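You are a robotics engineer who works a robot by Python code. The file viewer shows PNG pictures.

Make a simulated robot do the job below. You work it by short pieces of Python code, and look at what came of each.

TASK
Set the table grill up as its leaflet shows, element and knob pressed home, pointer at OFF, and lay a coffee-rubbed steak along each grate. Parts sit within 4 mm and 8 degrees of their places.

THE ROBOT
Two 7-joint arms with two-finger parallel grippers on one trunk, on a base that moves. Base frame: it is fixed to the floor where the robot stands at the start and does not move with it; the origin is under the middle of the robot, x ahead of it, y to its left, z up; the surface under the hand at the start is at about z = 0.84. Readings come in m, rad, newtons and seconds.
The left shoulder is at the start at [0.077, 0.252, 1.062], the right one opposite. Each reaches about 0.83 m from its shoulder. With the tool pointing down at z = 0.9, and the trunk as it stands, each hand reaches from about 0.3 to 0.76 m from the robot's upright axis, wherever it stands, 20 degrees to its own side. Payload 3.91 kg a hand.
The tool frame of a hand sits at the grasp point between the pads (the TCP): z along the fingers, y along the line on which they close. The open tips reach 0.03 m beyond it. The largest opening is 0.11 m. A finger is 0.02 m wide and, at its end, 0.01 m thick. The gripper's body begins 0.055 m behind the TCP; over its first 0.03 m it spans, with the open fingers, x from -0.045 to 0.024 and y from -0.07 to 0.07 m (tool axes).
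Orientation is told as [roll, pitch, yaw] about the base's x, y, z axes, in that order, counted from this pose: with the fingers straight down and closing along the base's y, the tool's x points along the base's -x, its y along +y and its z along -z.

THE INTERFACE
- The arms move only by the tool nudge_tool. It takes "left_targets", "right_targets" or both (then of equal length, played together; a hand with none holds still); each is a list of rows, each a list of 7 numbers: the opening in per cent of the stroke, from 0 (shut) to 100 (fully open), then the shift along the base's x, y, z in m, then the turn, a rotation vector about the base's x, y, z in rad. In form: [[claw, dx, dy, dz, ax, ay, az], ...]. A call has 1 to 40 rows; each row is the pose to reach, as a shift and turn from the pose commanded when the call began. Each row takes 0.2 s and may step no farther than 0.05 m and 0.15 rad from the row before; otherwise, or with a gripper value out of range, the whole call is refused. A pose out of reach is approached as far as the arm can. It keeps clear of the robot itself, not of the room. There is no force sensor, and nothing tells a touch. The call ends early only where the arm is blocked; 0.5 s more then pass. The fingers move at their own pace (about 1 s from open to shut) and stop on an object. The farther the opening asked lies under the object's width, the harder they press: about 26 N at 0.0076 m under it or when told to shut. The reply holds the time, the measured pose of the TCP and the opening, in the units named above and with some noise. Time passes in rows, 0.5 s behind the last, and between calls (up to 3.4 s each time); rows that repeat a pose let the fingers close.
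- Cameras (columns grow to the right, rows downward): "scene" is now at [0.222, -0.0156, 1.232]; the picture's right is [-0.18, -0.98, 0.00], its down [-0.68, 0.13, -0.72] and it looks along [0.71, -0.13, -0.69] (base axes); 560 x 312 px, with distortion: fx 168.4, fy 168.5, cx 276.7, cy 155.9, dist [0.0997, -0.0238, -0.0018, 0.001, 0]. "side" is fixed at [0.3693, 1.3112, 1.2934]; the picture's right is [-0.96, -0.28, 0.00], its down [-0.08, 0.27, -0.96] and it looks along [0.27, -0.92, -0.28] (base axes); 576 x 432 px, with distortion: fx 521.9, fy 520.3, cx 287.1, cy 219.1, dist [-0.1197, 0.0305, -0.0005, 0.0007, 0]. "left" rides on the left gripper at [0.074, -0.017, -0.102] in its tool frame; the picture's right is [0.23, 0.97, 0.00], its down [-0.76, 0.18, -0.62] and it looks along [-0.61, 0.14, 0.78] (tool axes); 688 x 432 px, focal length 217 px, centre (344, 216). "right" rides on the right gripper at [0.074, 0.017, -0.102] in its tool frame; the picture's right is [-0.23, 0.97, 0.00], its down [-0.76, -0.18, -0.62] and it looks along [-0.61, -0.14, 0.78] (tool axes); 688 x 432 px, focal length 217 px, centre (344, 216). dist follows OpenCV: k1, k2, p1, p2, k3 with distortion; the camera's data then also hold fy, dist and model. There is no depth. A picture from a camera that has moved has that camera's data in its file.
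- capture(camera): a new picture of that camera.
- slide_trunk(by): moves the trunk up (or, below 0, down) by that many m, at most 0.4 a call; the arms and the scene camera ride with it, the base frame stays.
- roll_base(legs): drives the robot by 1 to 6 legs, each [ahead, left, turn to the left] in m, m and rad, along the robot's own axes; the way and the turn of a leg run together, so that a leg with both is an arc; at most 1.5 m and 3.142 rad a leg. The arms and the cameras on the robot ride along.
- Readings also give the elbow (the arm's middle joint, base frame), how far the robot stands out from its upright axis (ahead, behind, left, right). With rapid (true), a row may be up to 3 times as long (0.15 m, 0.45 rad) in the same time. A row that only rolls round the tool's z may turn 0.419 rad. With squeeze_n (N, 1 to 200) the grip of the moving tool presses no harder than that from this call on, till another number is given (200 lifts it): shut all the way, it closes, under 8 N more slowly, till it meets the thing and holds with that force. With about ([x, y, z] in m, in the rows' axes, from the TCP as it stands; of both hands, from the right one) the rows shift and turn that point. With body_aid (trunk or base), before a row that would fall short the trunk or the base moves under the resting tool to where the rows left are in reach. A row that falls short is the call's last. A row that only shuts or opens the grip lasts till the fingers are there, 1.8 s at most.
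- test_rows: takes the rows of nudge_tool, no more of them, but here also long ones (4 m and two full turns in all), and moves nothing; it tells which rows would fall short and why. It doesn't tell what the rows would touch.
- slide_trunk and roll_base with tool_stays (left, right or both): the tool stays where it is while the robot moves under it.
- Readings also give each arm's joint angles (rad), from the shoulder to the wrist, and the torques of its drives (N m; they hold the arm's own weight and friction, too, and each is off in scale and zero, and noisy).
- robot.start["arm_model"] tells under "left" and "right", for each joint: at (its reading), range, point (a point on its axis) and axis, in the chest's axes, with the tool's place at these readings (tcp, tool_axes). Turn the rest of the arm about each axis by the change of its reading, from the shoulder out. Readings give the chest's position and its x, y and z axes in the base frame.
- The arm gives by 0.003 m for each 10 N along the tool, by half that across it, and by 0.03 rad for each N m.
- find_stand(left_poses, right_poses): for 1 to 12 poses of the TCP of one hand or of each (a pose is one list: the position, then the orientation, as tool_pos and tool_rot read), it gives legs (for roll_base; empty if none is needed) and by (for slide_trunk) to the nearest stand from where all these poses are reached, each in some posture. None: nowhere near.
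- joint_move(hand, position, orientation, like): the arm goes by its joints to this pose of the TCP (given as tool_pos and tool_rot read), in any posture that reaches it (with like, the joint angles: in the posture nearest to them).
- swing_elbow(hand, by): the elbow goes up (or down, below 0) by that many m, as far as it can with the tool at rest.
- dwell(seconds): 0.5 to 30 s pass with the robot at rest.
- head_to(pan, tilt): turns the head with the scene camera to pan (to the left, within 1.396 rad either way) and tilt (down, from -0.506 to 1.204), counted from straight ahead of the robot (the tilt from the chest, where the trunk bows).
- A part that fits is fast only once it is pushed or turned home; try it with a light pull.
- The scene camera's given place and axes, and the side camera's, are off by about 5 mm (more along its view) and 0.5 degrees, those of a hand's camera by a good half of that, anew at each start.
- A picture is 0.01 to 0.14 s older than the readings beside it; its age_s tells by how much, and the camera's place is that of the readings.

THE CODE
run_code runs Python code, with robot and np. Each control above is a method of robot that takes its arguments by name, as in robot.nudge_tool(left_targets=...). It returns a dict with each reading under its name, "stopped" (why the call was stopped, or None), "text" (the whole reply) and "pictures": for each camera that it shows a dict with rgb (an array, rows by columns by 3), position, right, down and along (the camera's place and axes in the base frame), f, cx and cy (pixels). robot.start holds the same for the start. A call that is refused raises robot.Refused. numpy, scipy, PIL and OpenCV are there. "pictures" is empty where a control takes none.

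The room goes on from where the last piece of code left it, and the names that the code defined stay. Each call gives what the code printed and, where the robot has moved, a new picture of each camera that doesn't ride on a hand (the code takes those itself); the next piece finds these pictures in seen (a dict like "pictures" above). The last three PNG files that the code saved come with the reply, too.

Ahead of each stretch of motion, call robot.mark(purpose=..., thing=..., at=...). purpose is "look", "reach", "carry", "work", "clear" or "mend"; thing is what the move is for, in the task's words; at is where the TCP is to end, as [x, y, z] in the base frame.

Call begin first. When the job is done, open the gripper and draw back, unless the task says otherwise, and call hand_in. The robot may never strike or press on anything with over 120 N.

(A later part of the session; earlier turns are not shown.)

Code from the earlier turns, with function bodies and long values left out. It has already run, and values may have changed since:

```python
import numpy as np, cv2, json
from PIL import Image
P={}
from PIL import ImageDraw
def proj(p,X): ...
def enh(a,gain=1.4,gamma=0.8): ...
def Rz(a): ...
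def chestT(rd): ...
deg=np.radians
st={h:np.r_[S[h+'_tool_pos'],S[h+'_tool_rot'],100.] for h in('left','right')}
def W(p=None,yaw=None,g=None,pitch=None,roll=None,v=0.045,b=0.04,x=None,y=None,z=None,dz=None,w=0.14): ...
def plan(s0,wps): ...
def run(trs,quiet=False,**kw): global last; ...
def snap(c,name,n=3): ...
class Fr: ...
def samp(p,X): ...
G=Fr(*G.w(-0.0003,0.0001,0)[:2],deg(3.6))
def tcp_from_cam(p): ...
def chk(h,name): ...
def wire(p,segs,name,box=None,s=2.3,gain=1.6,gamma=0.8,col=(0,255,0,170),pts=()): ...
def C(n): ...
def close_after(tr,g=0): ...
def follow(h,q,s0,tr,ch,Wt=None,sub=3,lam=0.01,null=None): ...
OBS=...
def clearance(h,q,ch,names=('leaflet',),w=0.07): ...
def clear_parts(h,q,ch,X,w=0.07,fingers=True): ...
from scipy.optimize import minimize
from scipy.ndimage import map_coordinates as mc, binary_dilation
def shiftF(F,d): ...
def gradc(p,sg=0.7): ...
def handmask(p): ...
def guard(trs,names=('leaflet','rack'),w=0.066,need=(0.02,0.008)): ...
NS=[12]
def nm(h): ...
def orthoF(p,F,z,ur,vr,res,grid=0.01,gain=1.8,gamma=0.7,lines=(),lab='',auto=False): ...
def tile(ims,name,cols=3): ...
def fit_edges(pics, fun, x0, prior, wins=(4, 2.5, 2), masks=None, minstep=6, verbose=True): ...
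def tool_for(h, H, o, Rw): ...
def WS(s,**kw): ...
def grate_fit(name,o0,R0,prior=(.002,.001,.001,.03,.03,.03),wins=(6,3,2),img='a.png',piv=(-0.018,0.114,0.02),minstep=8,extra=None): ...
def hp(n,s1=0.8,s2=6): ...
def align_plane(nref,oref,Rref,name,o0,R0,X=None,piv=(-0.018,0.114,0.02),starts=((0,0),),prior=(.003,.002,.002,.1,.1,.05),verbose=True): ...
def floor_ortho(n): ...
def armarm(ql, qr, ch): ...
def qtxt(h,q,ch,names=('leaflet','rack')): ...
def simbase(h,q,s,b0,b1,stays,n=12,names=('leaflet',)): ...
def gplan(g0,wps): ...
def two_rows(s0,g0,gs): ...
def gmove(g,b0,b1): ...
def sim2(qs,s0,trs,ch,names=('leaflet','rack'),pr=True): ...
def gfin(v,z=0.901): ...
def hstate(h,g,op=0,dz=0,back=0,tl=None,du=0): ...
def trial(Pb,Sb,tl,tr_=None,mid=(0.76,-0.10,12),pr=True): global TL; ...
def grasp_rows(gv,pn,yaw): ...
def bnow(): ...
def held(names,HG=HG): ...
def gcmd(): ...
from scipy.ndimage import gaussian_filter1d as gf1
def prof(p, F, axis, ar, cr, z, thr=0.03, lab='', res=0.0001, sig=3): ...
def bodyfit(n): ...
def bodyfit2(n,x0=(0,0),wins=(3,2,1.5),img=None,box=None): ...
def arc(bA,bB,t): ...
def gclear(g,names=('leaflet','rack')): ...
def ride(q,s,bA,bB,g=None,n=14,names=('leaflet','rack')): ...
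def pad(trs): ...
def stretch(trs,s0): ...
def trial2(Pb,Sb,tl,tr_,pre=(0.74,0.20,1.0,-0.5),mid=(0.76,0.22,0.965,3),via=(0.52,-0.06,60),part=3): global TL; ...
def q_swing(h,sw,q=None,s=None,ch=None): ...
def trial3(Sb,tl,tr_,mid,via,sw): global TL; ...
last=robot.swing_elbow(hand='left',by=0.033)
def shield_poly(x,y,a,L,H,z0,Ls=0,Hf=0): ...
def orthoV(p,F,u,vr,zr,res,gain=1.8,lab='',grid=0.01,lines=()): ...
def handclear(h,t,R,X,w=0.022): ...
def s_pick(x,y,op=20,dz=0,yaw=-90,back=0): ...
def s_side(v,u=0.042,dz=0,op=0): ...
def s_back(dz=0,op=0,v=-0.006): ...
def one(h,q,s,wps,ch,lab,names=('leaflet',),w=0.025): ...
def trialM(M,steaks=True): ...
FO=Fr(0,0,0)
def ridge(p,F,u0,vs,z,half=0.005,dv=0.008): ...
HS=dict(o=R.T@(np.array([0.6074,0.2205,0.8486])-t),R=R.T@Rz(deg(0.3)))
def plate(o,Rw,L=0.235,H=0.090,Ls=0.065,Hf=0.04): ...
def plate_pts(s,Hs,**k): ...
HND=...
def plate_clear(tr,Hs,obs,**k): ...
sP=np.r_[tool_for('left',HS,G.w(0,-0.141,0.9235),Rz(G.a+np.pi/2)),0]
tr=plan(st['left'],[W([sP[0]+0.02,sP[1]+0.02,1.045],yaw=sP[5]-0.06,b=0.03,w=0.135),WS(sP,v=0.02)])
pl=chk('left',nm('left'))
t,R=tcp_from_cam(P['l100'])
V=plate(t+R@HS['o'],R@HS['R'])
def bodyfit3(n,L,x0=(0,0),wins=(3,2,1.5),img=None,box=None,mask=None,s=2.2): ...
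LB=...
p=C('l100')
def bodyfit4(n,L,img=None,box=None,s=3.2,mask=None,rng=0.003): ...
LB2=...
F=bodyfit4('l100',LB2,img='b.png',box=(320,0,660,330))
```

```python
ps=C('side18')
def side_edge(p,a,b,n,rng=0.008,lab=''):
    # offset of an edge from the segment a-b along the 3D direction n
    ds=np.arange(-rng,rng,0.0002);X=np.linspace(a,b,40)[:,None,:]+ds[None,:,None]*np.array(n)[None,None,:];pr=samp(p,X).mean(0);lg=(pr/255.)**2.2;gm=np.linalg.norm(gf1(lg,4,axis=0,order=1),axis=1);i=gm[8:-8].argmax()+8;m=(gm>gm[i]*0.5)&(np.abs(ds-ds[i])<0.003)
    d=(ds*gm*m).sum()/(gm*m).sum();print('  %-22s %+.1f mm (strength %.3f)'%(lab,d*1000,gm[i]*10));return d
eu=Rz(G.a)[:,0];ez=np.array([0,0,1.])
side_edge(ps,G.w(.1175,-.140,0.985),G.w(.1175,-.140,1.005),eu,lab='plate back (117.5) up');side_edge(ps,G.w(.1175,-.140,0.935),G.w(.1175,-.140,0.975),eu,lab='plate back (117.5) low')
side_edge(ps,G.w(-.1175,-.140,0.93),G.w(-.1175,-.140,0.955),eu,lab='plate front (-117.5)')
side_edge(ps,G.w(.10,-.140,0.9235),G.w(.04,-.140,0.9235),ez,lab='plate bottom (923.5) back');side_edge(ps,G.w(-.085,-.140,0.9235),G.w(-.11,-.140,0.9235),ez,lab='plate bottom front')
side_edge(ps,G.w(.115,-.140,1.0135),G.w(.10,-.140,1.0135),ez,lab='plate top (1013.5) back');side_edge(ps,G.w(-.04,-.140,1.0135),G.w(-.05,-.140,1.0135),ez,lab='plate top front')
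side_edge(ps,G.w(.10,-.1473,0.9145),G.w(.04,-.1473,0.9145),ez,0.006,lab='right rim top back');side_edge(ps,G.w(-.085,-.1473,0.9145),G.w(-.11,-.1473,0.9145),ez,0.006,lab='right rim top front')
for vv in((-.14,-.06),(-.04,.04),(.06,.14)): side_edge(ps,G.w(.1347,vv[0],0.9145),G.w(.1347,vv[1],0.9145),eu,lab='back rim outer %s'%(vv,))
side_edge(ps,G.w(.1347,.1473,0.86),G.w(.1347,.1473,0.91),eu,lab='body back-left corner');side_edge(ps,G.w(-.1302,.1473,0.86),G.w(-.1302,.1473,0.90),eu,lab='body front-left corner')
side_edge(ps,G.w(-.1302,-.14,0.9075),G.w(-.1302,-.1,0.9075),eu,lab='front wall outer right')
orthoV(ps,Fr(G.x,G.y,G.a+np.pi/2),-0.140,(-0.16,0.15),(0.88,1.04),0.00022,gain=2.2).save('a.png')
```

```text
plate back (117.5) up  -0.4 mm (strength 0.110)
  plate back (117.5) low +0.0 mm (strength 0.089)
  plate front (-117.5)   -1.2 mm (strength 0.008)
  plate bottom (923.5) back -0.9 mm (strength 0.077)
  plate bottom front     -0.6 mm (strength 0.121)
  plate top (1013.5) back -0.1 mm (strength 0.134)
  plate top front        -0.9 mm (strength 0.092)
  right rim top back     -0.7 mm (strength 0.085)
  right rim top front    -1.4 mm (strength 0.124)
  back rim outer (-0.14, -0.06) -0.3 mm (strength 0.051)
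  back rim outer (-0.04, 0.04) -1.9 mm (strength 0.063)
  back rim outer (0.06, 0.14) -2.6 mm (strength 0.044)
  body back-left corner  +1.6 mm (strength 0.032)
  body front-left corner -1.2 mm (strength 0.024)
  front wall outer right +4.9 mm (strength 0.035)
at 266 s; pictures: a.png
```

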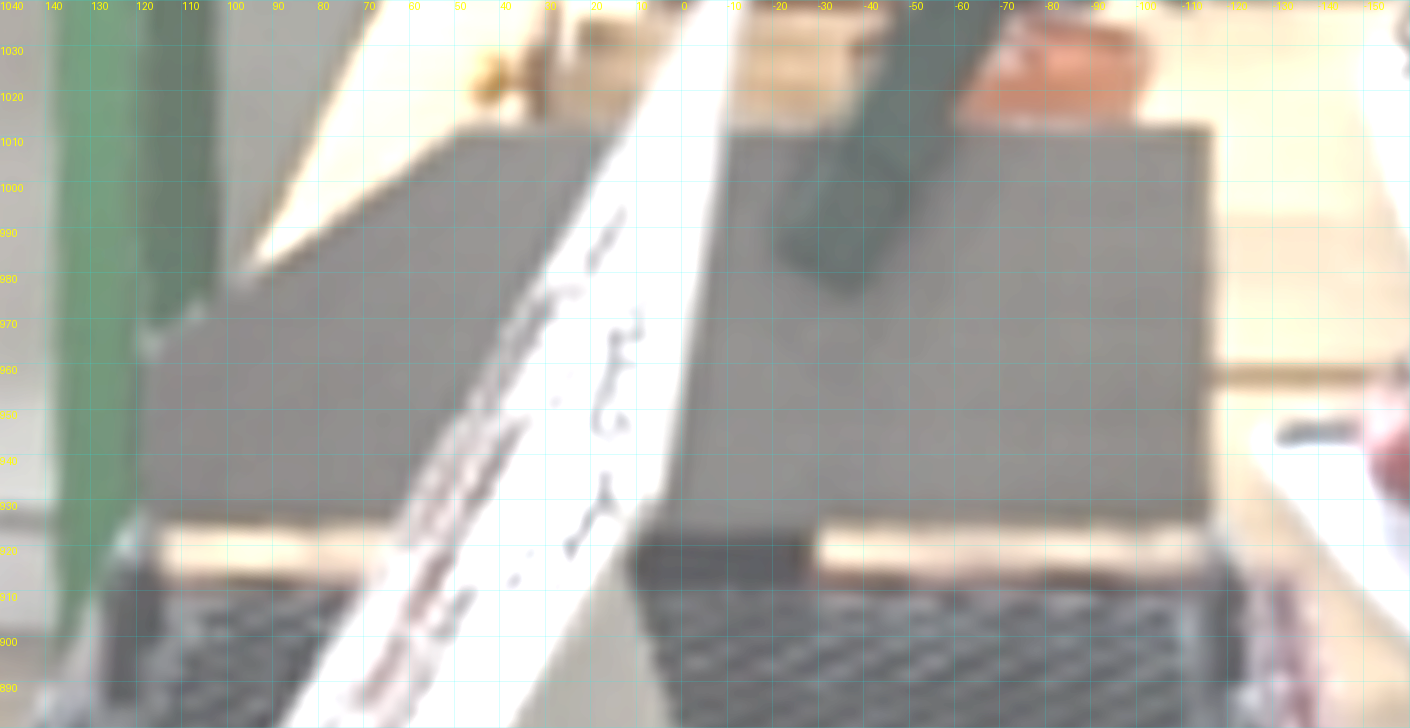

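```python
s=st['left'].copy();s[:3]+=Rz(G.a)@np.array([0,-0.0002,-0.0145]);run({'left':plan(st['left'],[WS(s,v=0.006)])})
pl=chk('left',nm('left'));print(NS);snap('side','side19',6)
tile([Image.fromarray(enh(P[n]['rgb'],2.0,0.8)).crop((320,0,420,220)).resize((500,1100),Image.BICUBIC) for n in('l100','l101')],'a.png',2)
orthoV(C('side19'),Fr(G.x,G.y,G.a+np.pi/2),-0.140,(-0.16,0.15),(0.88,1.04),0.00022,gain=2.2).save('b.png')
```

```text
left pos [0.4579, -0.2311, 0.9929] rot [ 0.2 28.2  3.8] w 0.0023 err mm [ 0.4 -0.8 -0.1] 
   q [ 1.747 -0.091 -1.918  1.421  2.175 -1.318  1.332] elbow [0.4721, 0.055, 1.2583] sw 17 tq [18.16, 1.37, 8.53, 0.96, 0.5, -0.23, 0.03]
t 267.0 stopped None base [0.1507, -0.1596, 0.072] chest [0.1384, -0.1616, 1.2597] [0.9881, 0.0701, -0.1366]
{"left joints allow a turn about the tool's z of": [4.363, -1.92]}
l101 tcp by camera [0.4572, -0.2303, 0.9936] [ 0.27 28.27  3.76] minus cmd mm [-0.3  0.1  0.6]
[101]
at 267 s; pictures: scene, side, a.png, b.png
```

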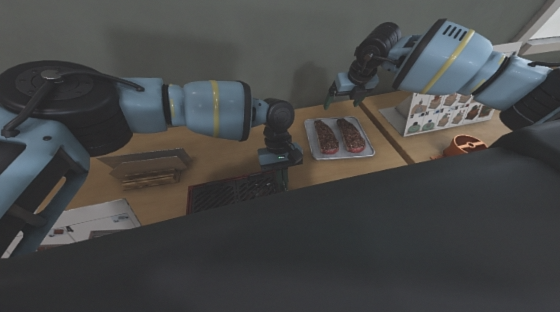

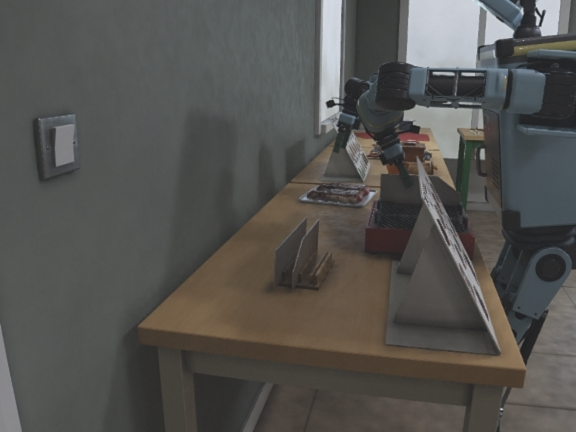

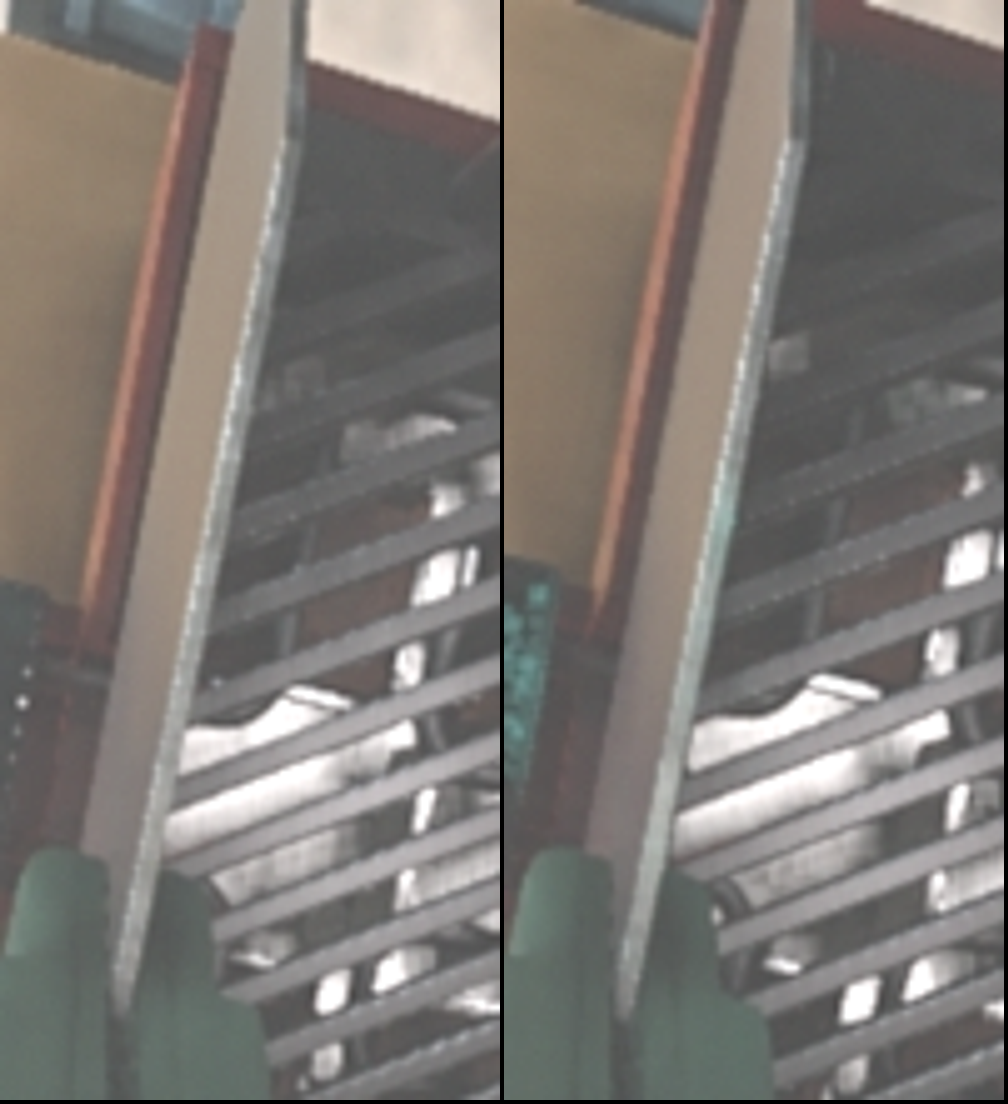

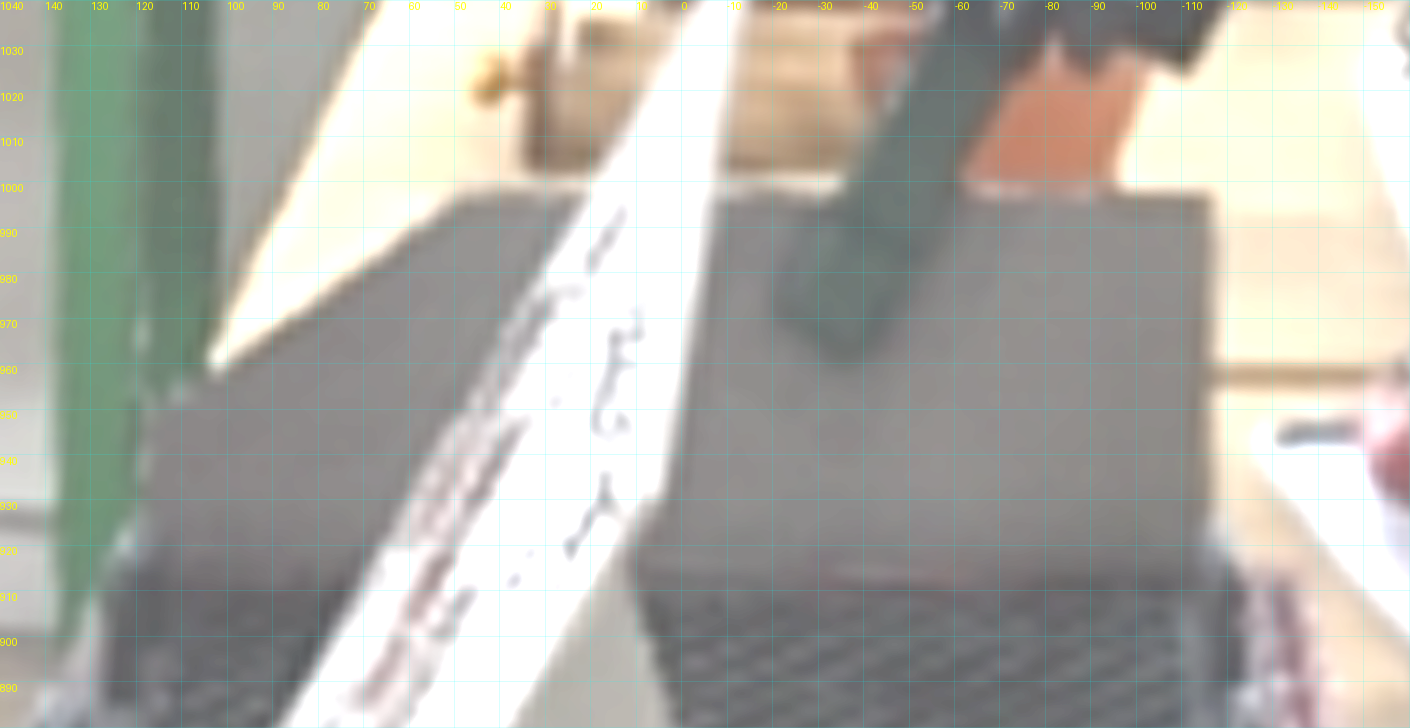

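```python
s=st['left'].copy();s[2]-=0.009;run({'left':plan(st['left'],[WS(s,v=0.006)])})
pl=chk('left',nm('left'));print(NS);snap('side','side20',6)
for n in('side18','side19','side20'):
    z={'side18':1.0135,'side19':0.999,'side20':0.991}[n];print(n,z);ps=C(n)
    side_edge(ps,G.w(.115,-.140,z),G.w(.10,-.140,z),ez,lab='top back');side_edge(ps,G.w(-.035,-.140,z),G.w(-.048,-.140,z),ez,lab='top front');side_edge(ps,G.w(.1175,-.140,z-0.03),G.w(.1175,-.140,z-0.008),eu,lab='back end')
tile([Image.fromarray(enh(P[n]['rgb'],2.0,0.8)).crop((320,0,420,220)).resize((500,1100),Image.BICUBIC) for n in('l101','l102')],'a.png',2)
```

```text
left pos [0.4579, -0.2307, 0.984] rot [ 0.2 28.2  3.8] w 0.0023 err mm [ 0.4 -0.4  0. ] 
   q [ 1.731 -0.094 -1.927  1.412  2.162 -1.311  1.325] elbow [0.4718, 0.0547, 1.2522] sw 17 tq [18.0, 1.3, 8.46, 1.19, 0.42, -0.28, 0.07]
t 268.1 stopped None base [0.1507, -0.1596, 0.072] chest [0.1383, -0.1616, 1.2597] [0.9882, 0.0701, -0.1365]
{"left joints allow a turn about the tool's z of": [4.363, -1.92]}
l102 tcp by camera [0.4581, -0.2293, 0.9848] [ 0.38 28.21  3.83] minus cmd mm [0.6 1.  0.8]
[102]
side18 1.0135
  top back               -0.1 mm (strength 0.134)
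  top front              -0.8 mm (strength 0.088)
  back end               -0.4 mm (strength 0.109)
side19 0.999
  top back               -0.6 mm (strength 0.145)
  top front              -0.6 mm (strength 0.079)
  back end               +0.4 mm (strength 0.085)
side20 0.991
  top back               -0.3 mm (strength 0.085)
  top front              +5.6 mm (strength 0.104)
  back end               +0.5 mm (strength 0.097)
at 268 s; pictures: scene, side, a.png
```

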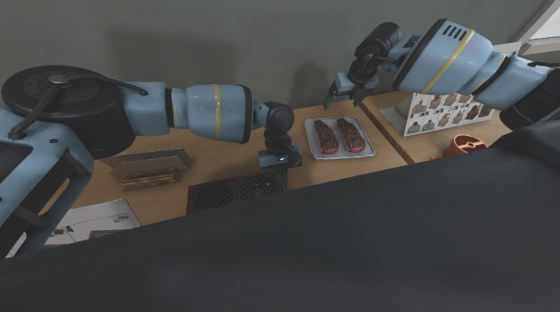

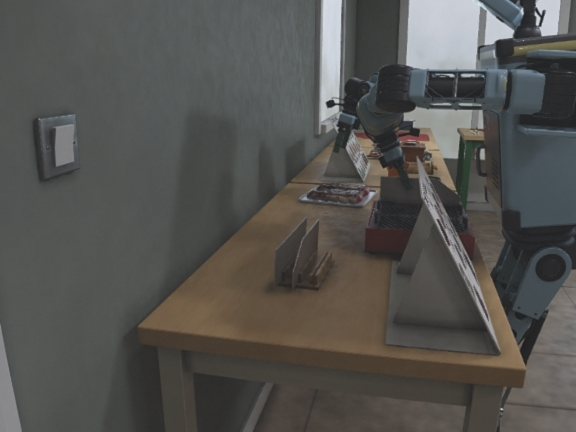

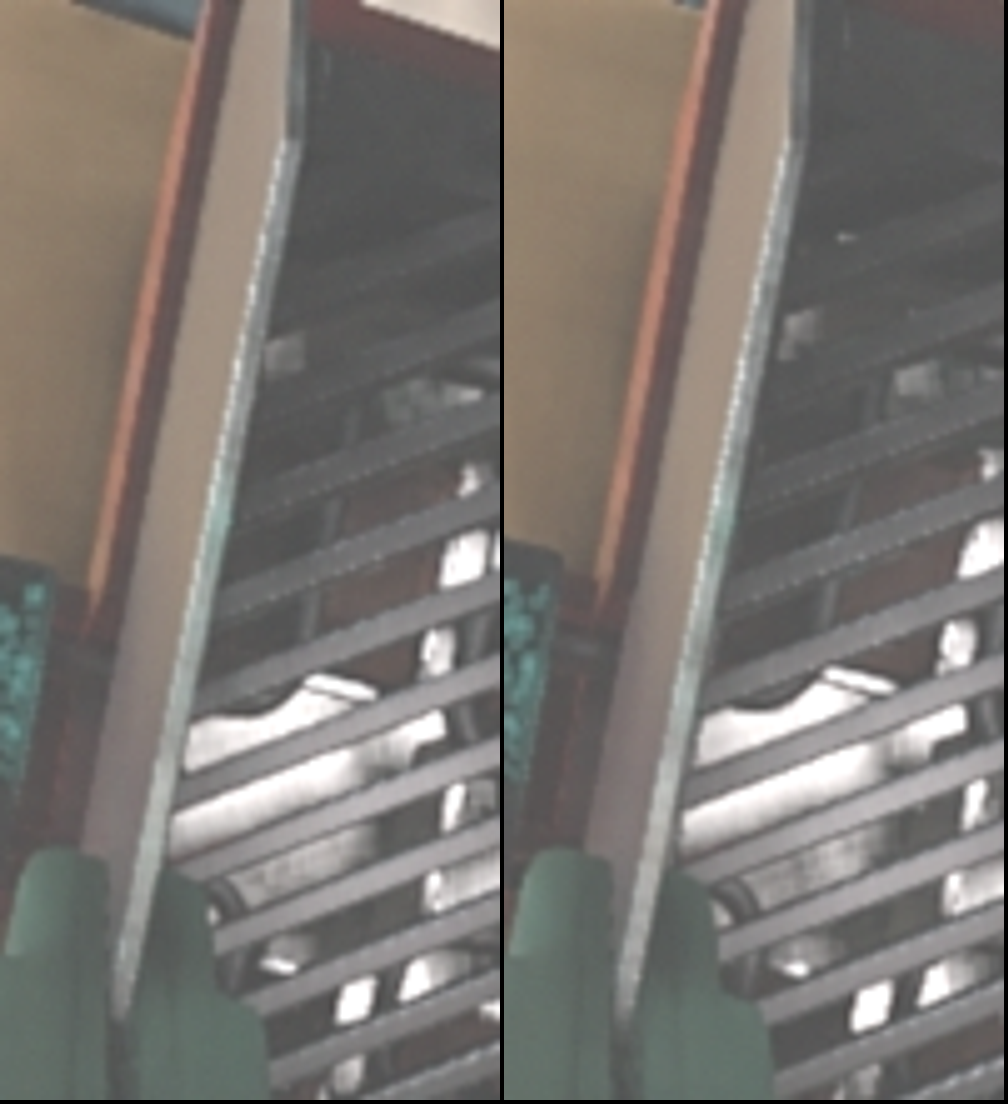

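```python
c=[]
for n,p in P.items():
    if p.get('cam') in('left','right') and n[1:].isdigit() and int(n[1:])<76:
        pc=C(n);cl=G.l(pc['position']);u=0.026 if cl[0]<0 else -0.026;X=G.w(u,-0.141,0.9);uv=proj(pc,X);m=handmask(pc)
        if np.isfinite(uv).all() and 5<uv[0]<683 and 5<uv[1]<427 and m[int(uv[1]),int(uv[0])]:
            d=np.linalg.norm(proj(pc,X+[0,0,0.01])-uv);d2=np.linalg.norm(proj(pc,G.w(u,-0.131,0.9))-uv);ang=abs(cl[0]-u)/np.linalg.norm(pc['position']-X);c.append((round(ang*d2,1),n,u,round(d,1)))
c.sort(reverse=True);print(c[:12])
tile([orthoV(C(n),G,u,(-0.165,-0.115),(0.865,0.925),0.00012,gain=2.2,lab=n,grid=0.005) for _,n,u,_ in c[:6]],'a.png',3)
```

```text
[(np.float64(12.1), 'r9', -0.026, np.float64(15.2)), (np.float64(8.8), 'r40', -0.026, np.float64(10.4)), (np.float64(8.7), 'r42', -0.026, np.float64(10.4)), (np.float64(8.7), 'r41', -0.026, np.float64(10.4)), (np.float64(7.6), 'r39', -0.026, np.float64(8.9)), (np.float64(7.1), 'r8', -0.026, np.float64(8.3)), (np.float64(5.8), 'r4', -0.026, np.float64(14.5)), (np.float64(4.8), 'r3', -0.026, np.float64(20.1)), (np.float64(4.1), 'l44', -0.026, np.float64(6.1)), (np.float64(4.0), 'l56', 0.026, np.float64(5.1)), (np.float64(3.7), 'l58', 0.026, np.float64(4.6)), (np.float64(3.6), 'l57', 0.026, np.float64(4.7))]
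at 268 s; pictures: a.png
```

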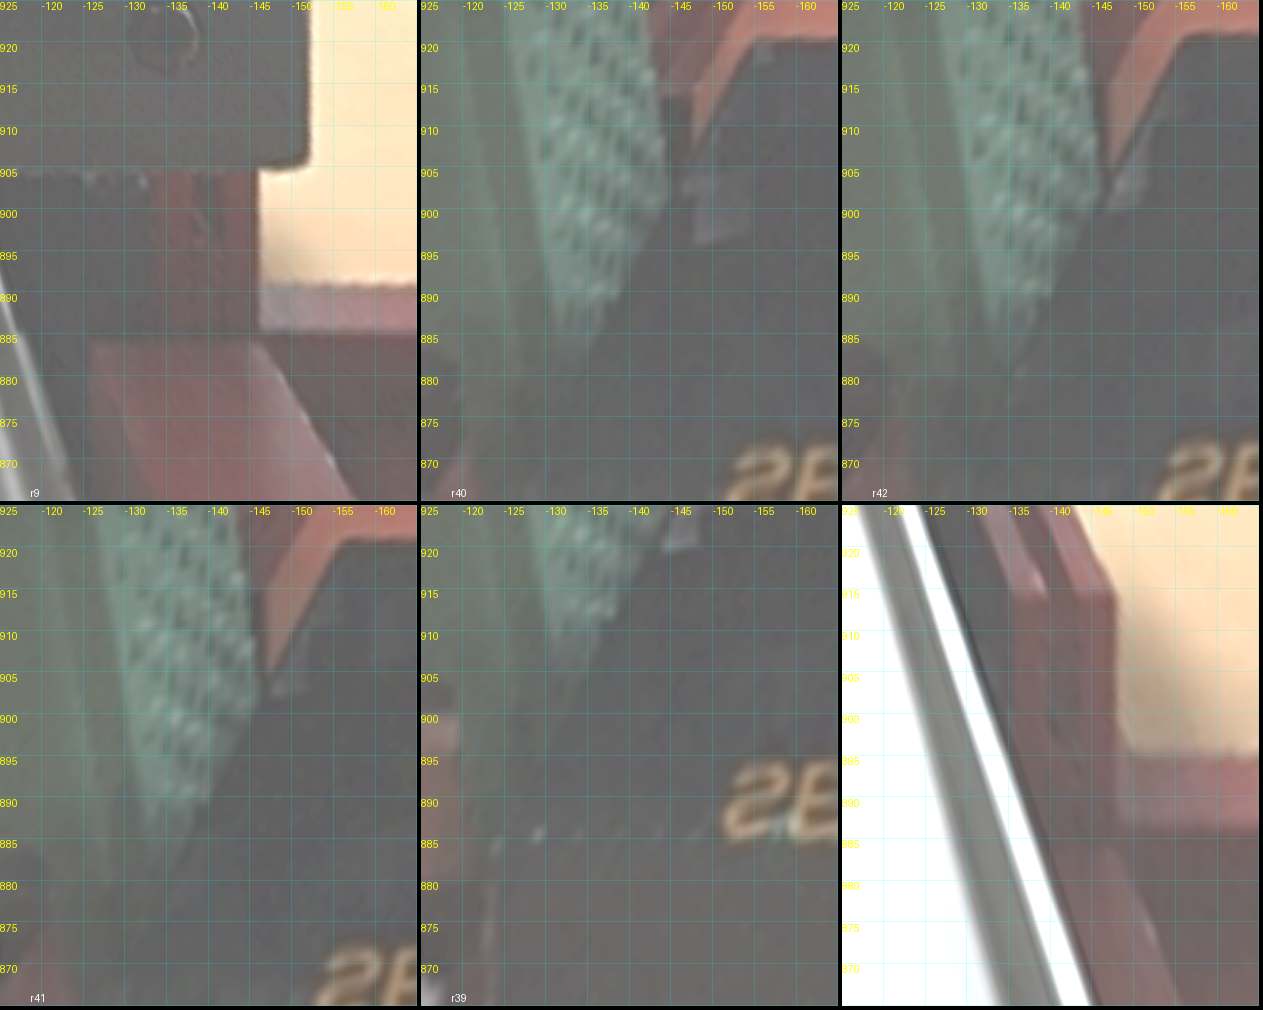

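```python
def orthoV2(p,F,u,vr,zr,res,lab='',pc=(1,80)):
    vs=np.arange(vr[1],vr[0],-res);zs=np.arange(zr[1],zr[0],-res);Z,V=np.meshgrid(zs,vs,indexing='ij');a=samp(p,F.w(np.full_like(V,u),V,Z));a=np.nan_to_num(a)
    lo,hi=np.percentile(a,pc);im=Image.fromarray((np.clip((a-lo)/(hi-lo),0,1)*255).astype(np.uint8));d=ImageDraw.Draw(im,'RGBA');f=lambda v,z:((vr[1]-v)/res,(zr[1]-z)/res)
    for z in np.arange(np.ceil(zr[0]/0.005)*0.005,zr[1],0.005): d.line([f(vr[1],z),f(vr[1]-0.002,z)],fill=(0,255,255,200));d.text(f(vr[1],z),'%.0f'%(z*1000),fill=(255,255,0,255))
    d.text((30,im.height-14),lab,fill=(255,255,255,255));return im
tile([orthoV2(C(n),G,-0.026,(-0.147,-0.132),(0.875,0.92),0.00006,lab=n,pc=pc) for n,pc in(('r9',(1,93)),('r8',(1,80)),('r4',(1,85)),('r3',(1,85)),('l44',(1,85)))],'a.png',5)
```

```text
at 268 s; pictures: a.png
```

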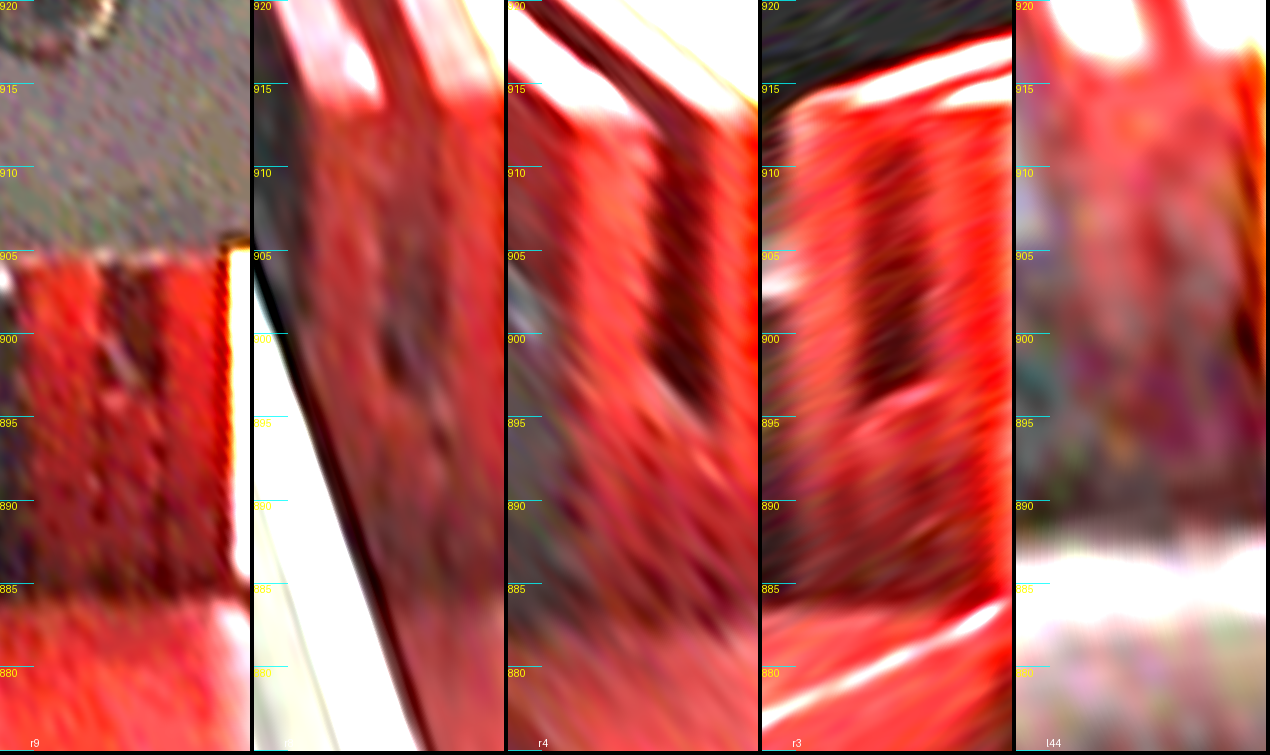

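```python
s=st['left'].copy();s[2]-=0.006;run({'left':plan(st['left'],[WS(s,v=0.004)])})
pl=chk('left',nm('left'));print(NS);snap('side','side21',6);ps=C('side21');z=0.9865
side_edge(ps,G.w(.115,-.140,z),G.w(.10,-.140,z),ez,0.005,lab='top back');side_edge(ps,G.w(-.035,-.140,z),G.w(-.048,-.140,z),ez,0.005,lab='top front');side_edge(ps,G.w(.1175,-.140,z-0.03),G.w(.1175,-.140,z-0.008),eu,lab='back end')
tile([Image.fromarray(enh(P[n]['rgb'],2.0,0.8)).crop((320,0,420,220)).resize((500,1100),Image.BICUBIC) for n in('l102','l103')],'a.png',2)
```

```text
left pos [0.4574, -0.2313, 0.9797] rot [ 0.2 28.2  3.8] w 0.0023 err mm [-0.1 -1.   1.7] 
   q [ 1.723 -0.098 -1.93   1.405  2.157 -1.307  1.321] elbow [0.4735, 0.056, 1.2536] sw 17 tq [16.63, 0.87, 7.06, 1.63, -0.01, -0.03, 0.11]
t 268.8 stopped None base [0.1507, -0.1596, 0.072] chest [0.1379, -0.1615, 1.2598] [0.9883, 0.0701, -0.1357]
{"left joints allow a turn about the tool's z of": [4.363, -1.92]}
l103 tcp by camera [0.4569, -0.2314, 0.98] [ 0.19 28.27  3.68] minus cmd mm [-0.6 -1.1  2. ]
[103]
  top back               -0.6 mm (strength 0.062)
  top front              +3.2 mm (strength 0.048)
  back end               +0.2 mm (strength 0.086)
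at 269 s; pictures: scene, side, a.png
```

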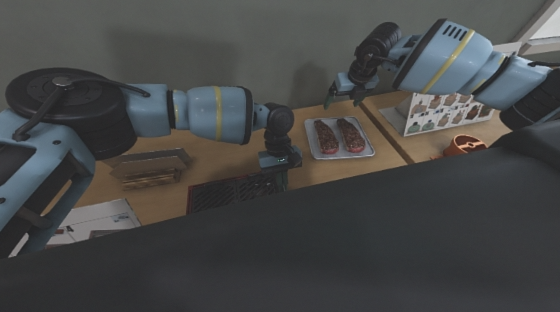

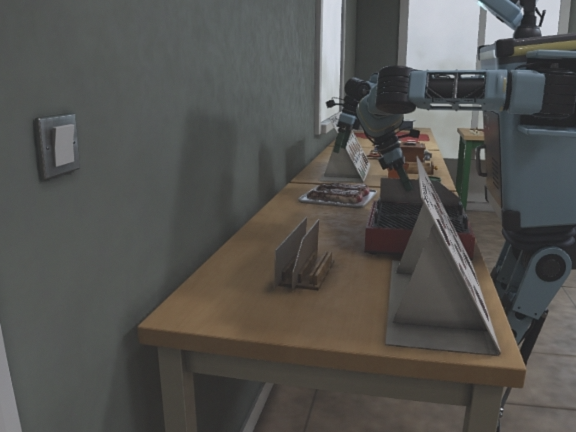

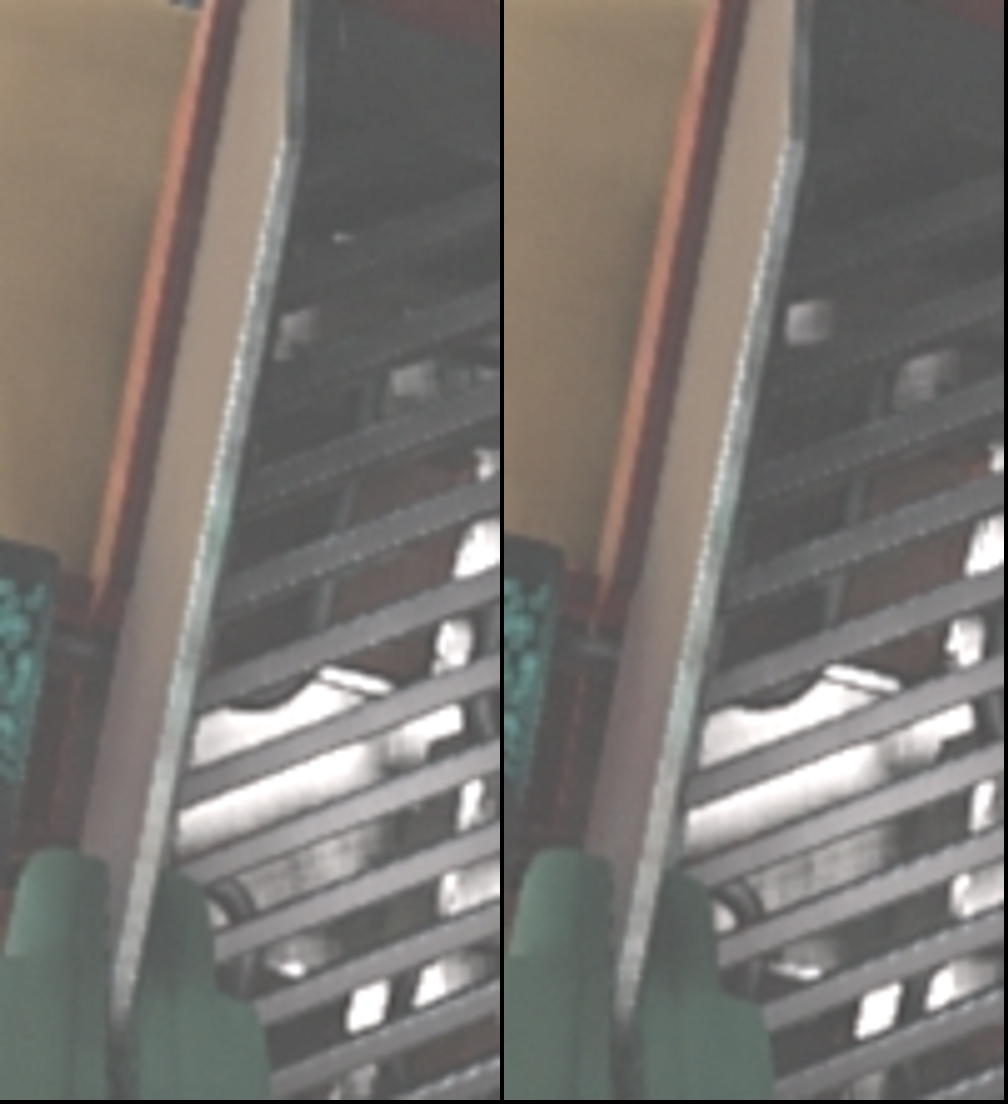

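```python
s0=st['left'].copy();s0[6]=20;s0[2]+=0.0012;s=s_pick(0.6435,0.1783,back=0.05,yaw=-89.7)
t1=plan(s0,[W(dz=0.06,x=s0[0]+0.012,v=0.03,b=0.02),WS(s_pick(0.6435,0.1783,back=0.095,yaw=-88),b=0.03,w=0.14),WS(s,v=0.03)]);tr=np.vstack([s0,t1]);guard({'left':tr},w=0.022);print(tr[:5,:3])
robot.mark(purpose='clear',thing='side shield',at=[float(v) for v in tr[3,:3]]);
robot.mark(purpose='reach',thing='side shield',at=[0.6435,0.178,0.933]);run({'left':tr})
pl=chk('left',nm('left'));print(NS);snap('side','side22',6);n='l%d'%NS[0]
for x0 in(0.6425,0.678):
    r=ridge(pl,FO,x0,[0.18,0.21,0.24,0.26],0.9385);print(x0,(r[:,1]*1000).round(1),'w',r[:,2].round(1))
for ar in((0.2,0.23),(0.26,0.29)): prof(pl,FO,'v',ar,(0.628,0.65),0.87,lab='slot wall',thr=.03)
tile([orthoF(pl,FO,z,(0.62,0.70),(0.12,0.36),0.0002,gain=1.9,lab=str(z)) for z in(0.9385,0.87)],'a.png',1)
```

```text
plan left 17 rows, end sw 27 j6 0.30 err 0  | leaflet 89 upper at [ 0.46 -0.23  0.98] | rack 12 finger at [0.64 0.15 0.98]
[[ 0.458 -0.23   0.979]
 [ 0.461 -0.23   0.995]
 [ 0.466 -0.23   1.023]
 [ 0.481 -0.207  1.038]
 [ 0.495 -0.177  1.036]]
left pos [0.6438, 0.155, 0.9776] rot [  0.   27.8 -89.9] w 0.022 err mm [0.2 0.2 0.5] 
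   q [ 1.855  0.485 -2.152  1.47   1.449 -1.457 -0.644] elbow [0.4356, 0.2466, 1.2842] sw 28 tq [20.15, -0.15, 7.6, -1.0, -0.21, -0.41, 0.02]
t 272.6 stopped None base [0.1507, -0.1596, 0.072] chest [0.1388, -0.1616, 1.2592] [0.9878, 0.07, -0.1391]
{"left joints allow a turn about the tool's z of": [2.269, -3.665]}
l104 tcp by camera [0.6431, 0.1519, 0.978] [  0.07  27.84 -89.72] minus cmd mm [-0.5 -3.   0.8]
[104]
0.6425 [641.9 641.7 641.3 641.1] w [2.1 2.  1.9 1.8]
0.678 [676.2 676.  675.8 675.7] w [2.1 2.1 2.1 2.1]
   slot wall 634.9(+0.22) 636.9(-0.06) 640.8(-0.17) 642.4(+0.17) 644.0(-0.06) 646.0(+0.77) 649.4(-1.03)
   slot wall 634.2(+0.15) 636.0(-0.06) 640.1(-0.16) 641.6(+0.24) 643.5(-0.04) 645.5(+0.57) 648.8(-0.97)
at 273 s; pictures: scene, side, a.png
```

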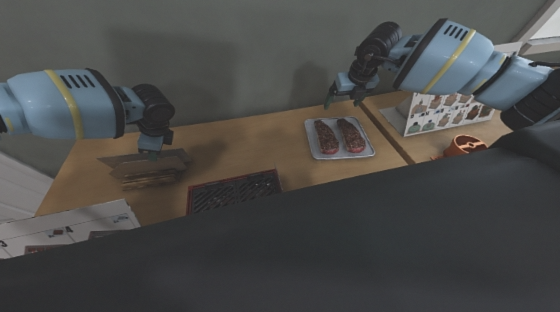

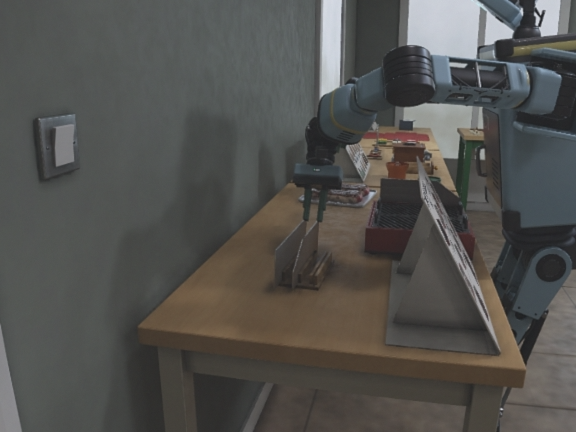

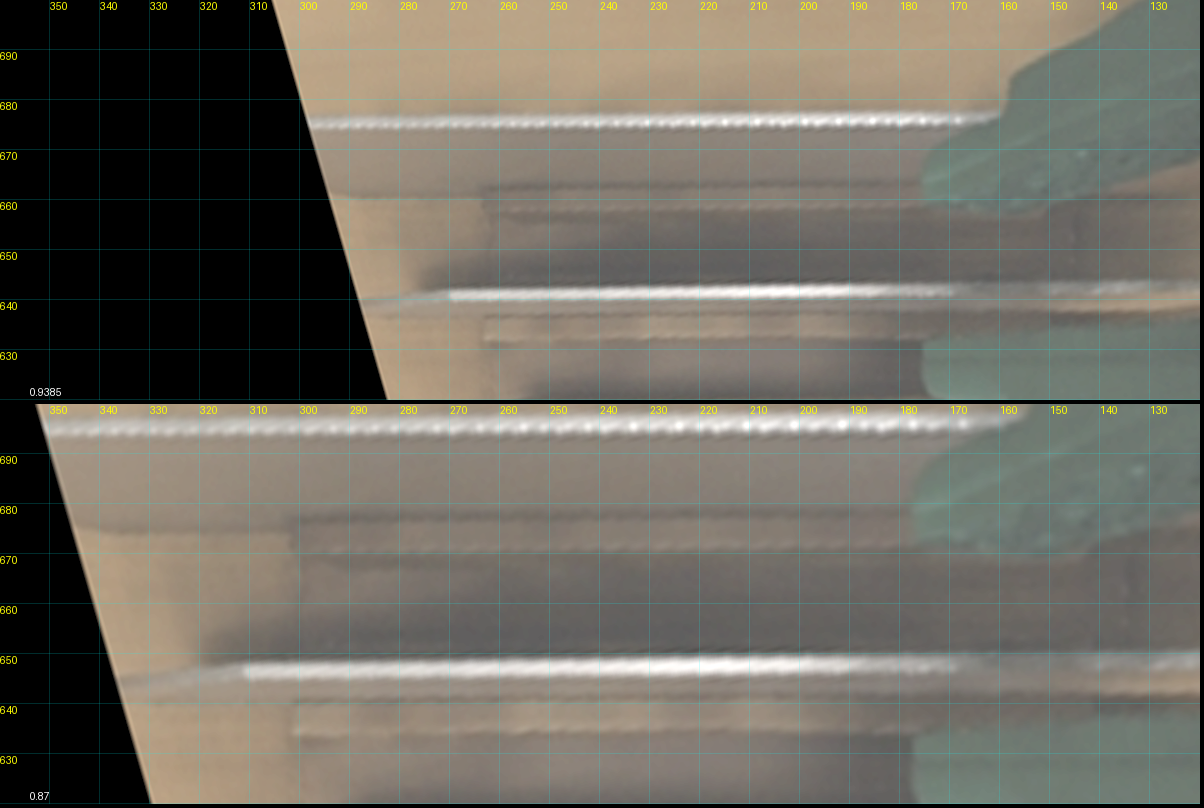

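```python
s=s_pick(0.6431,0.1768,yaw=-89.4);s[2]-=0.0005;tr=close_after(plan(st['left'],[WS(s,v=0.022)]));run({'left':tr})
pl=chk('left',nm('left'));print(NS);n2='l%d'%NS[0];t,R=tcp_from_cam(P[n2]);print(t)
r=ridge(pl,FO,0.643,[0.21,0.235,0.26],0.9385);print((r[:,1]*1000).round(1),'w',r[:,2].round(1))
prof(pl,FO,'u',(0.6422,0.6432),(0.26,0.285),0.9385,lab='slope start',thr=.05)
prof(C('l98'),FO,'u',(0.607,0.608),(0.26,0.285),0.9385,lab='slope start, first shield',thr=.05);print(tcp_from_cam(P['l98'])[0])
tile([Image.fromarray(enh(P[n]['rgb'],2.0,0.8)).crop((320,0,420,220)).resize((500,1100),Image.BICUBIC) for n in('l98',n2)],'a.png',2)
```

```text
left pos [0.6423, 0.1762, 0.9317] rot [  0.   27.8 -89.3] w 0.0019 err mm [-0.8 -0.6 -0.8] 
   q [ 1.77   0.504 -2.169  1.414  1.389 -1.389 -0.654] elbow [0.4379, 0.2489, 1.2561] sw 28 tq [20.22, 0.24, 6.87, -0.5, -0.23, -0.52, 0.03]
t 274.3 stopped None base [0.1507, -0.1596, 0.072] chest [0.14, -0.1612, 1.2596] [0.9878, 0.07, -0.1393]
{"left joints allow a turn about the tool's z of": [2.269, -3.665]}
l105 tcp by camera [0.6427, 0.1759, 0.933] [  0.11  27.89 -89.18] minus cmd mm [-0.4 -0.9  0.5]
[105]
[0.643 0.176 0.933]
[642.6 642.3 642. ] w [2.1 1.9 1.9]
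   slope start 261.4(-0.09) 263.7(-0.05) 264.8(+0.06) 266.0(-0.10) 271.3(-0.30) 274.9(+0.06) 277.2(+0.05) 279.1(+0.09) 282.7(-4.49)
   slope start, first shield 272.0(-0.42) 278.8(+0.06) 284.6(-4.11)
[0.607 0.178 0.933]
at 274 s; pictures: scene, side, a.png
```

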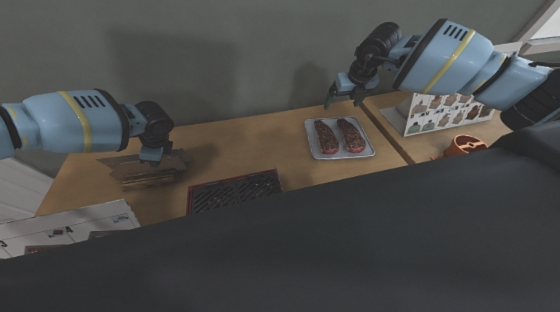

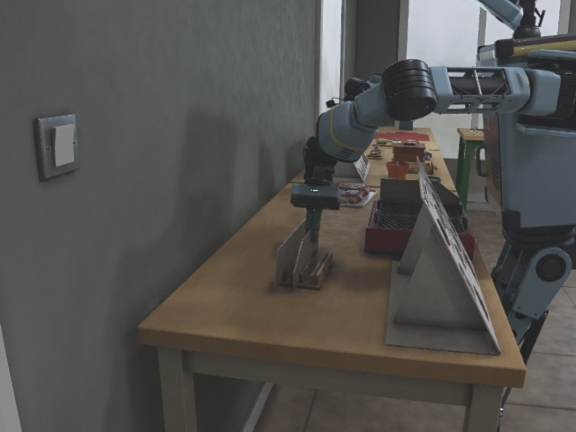

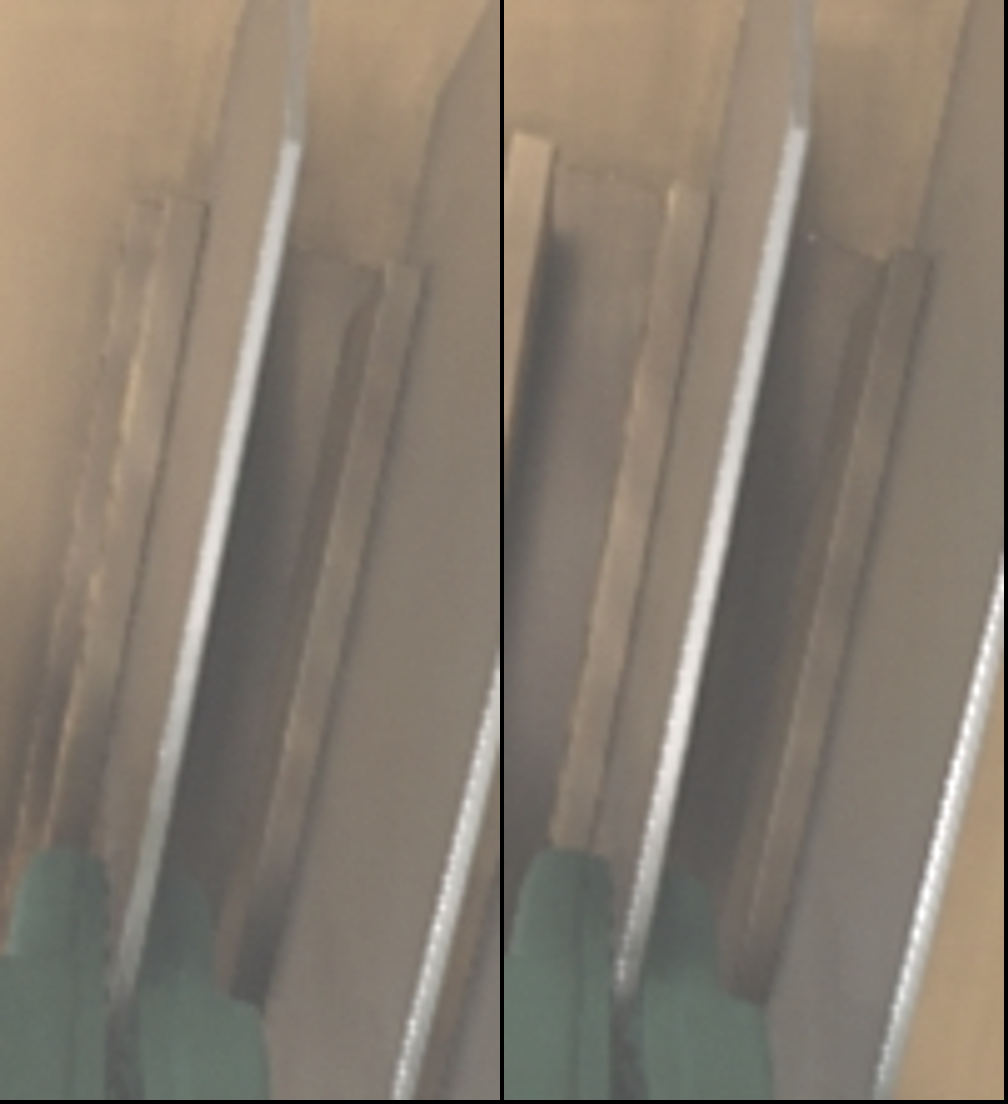

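```python
t,R=tcp_from_cam(P['l105']);HS2=dict(o=R.T@(np.array([0.6422,0.2198,0.8486])-t),R=R.T@Rz(deg(0.8)));print(HS['o'],HS2['o'])
sP=np.r_[tool_for('left',HS2,G.w(-0.0003,0.141,0.9225),Rz(G.a+np.pi/2)),0];print(sP,np.degrees(sP[3:6]))
back=np.vstack([np.c_[np.full(30,0.677),np.linspace(0.088,0.355,30),np.full(30,z)] for z in(0.939,0.92,0.9,0.88)])
tr=plan(st['left'],[W(dz=0.045,v=0.02,b=0.012),W([0.622,0.125,1.018],yaw=deg(-78),b=0.03),W([0.575,0.06,1.018],yaw=sP[5]-0.02,b=0.025,w=0.135),W([sP[0]+0.03,sP[1]+0.002,1.012],yaw=sP[5],v=0.035,b=0.015),WS(sP,v=0.018)])
guard({'left':tr},names=('leaflet','rim'),w=0.004,need=(0.018,0.02));plate_clear(tr,HS2,{'leaflet':OBS['leaflet'],'handles':HND,'rim':OBS['rim'],'back shield':back})
q,_=follow('left',last['left_joint angles'],st['left'],tr,chestT(last));print([(round(clearance('left',x,chestT(last),('leaflet',),0.004)[0]*1000),clearance('left',x,chestT(last),('leaflet',),0.004)[2]) for x in q[-7:]])
print({k:round(v*1000) for k,v in clear_parts('left',q[-1],chestT(last),OBS['leaflet'],0.004).items()})
s2=sP.copy();s2[2]-=0.028;q2,_=follow('left',q[-1],sP,[s2],chestT(last));print({k:round(v*1000) for k,v in clear_parts('left',q2[-1],chestT(last),OBS['leaflet'],0.022).items()})
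```

```text
[-0.002  0.     0.094] [-0.001 -0.     0.095]
[0.441 0.052 1.007 0.002 0.487 0.063 0.   ] [ 0.11  27.889  3.619]
  plan left 19 rows, end sw 18 j6 0.31 err 0  | leaflet 37 cam at [0.44 0.05 1.01] | rim 104 hand at [0.64 0.18 0.94]
  plate to leaflet [200, 202, 202, 188, 169, 145, 117, 89, 62, 42, 37, 54, 65, 56, 41, 35, 35, 35, 35]
  plate to handles [162, 162, 152, 138, 138, 138, 135, 129, 121, 111, 99, 85, 71, 56, 52, 51, 52, 50, 50]
  plate to rim [121, 121, 114, 108, 105, 100, 93, 84, 73, 62, 50, 38, 28, 19, 17, 15, 12, 9, 8]
  plate to back shield [33, 33, 35, 41, 44, 45, 46, 46, 46, 44, 41, 40, 40, 46, 75, 108, 139, 158, 166]
[(111, 'elbow'), (111, 'elbow'), (94, 'cam'), (68, 'cam'), (51, 'cam'), (41, 'cam'), (37, 'cam')]
{'wrist': 83, 'fore': 64, 'fore2': 90, 'elbow': 115, 'upper': 122, 'hand': 38, 'cam': 37, 'finger': 57}
{'wrist': 68, 'fore': 48, 'fore2': 73, 'elbow': 101, 'upper': 108, 'hand': 44, 'cam': 27, 'finger': 68}
at 274 s; pictures: scene, side
```

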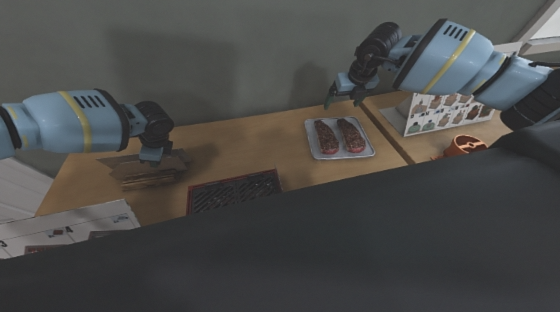

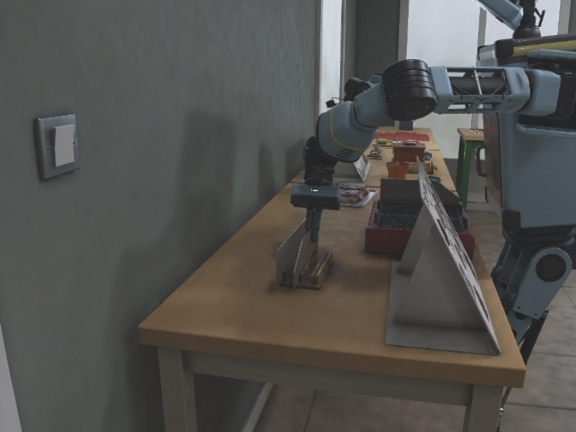

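```python
robot.mark(purpose='carry',thing='side shield',at=[float(v) for v in sP[:3]-[0,0,0.028]])
run({'left':tr})
pl=chk('left',nm('left'));print(NS);n='l%d'%NS[0]
t,R=tcp_from_cam(P[n]);V=plate(t+R@HS2['o'],R@HS2['R']);print((G.l(V)*1000).round(1))
Image.fromarray(enh(pl['rgb'],1.9,0.8)).resize((1376,864),Image.BICUBIC).save('a.png')
snap('side','side23',6);wire(C('side23'),[V],'b.png',(350,100,490,260),6.5,gain=2,col=(0,255,0,90))
```

```text
left pos [0.4409, 0.0514, 1.005] rot [ 0.3 27.8  3.7] w 0.0019 err mm [ 0.1 -0.2 -1.9] 
   q [ 1.888  0.716 -2.053  1.998  2.011 -1.377  1.112] elbow [0.3962, 0.3089, 1.2879] sw 19 tq [16.05, 0.37, 8.55, 1.49, 0.51, -0.41, 0.03]
t 278.6 stopped None base [0.1507, -0.1596, 0.072] chest [0.1401, -0.1611, 1.2595] [0.9877, 0.07, -0.1399]
{"left joints allow a turn about the tool's z of": [4.189, -2.094]}
l106 tcp by camera [0.4417, 0.0523, 1.0074] [ 0.25 27.88  3.72] minus cmd mm [0.8 0.7 0.5]
[106]
[[ 118.1  141.9  923.1]
 [ 118.1  141.7 1013.1]
 [ -51.9  141.5 1013. ]
 [-116.9  141.6  963. ]
 [-116.9  141.7  923. ]
 [ 118.1  141.9  923.1]]
at 279 s; pictures: scene, side, a.png, b.png
```

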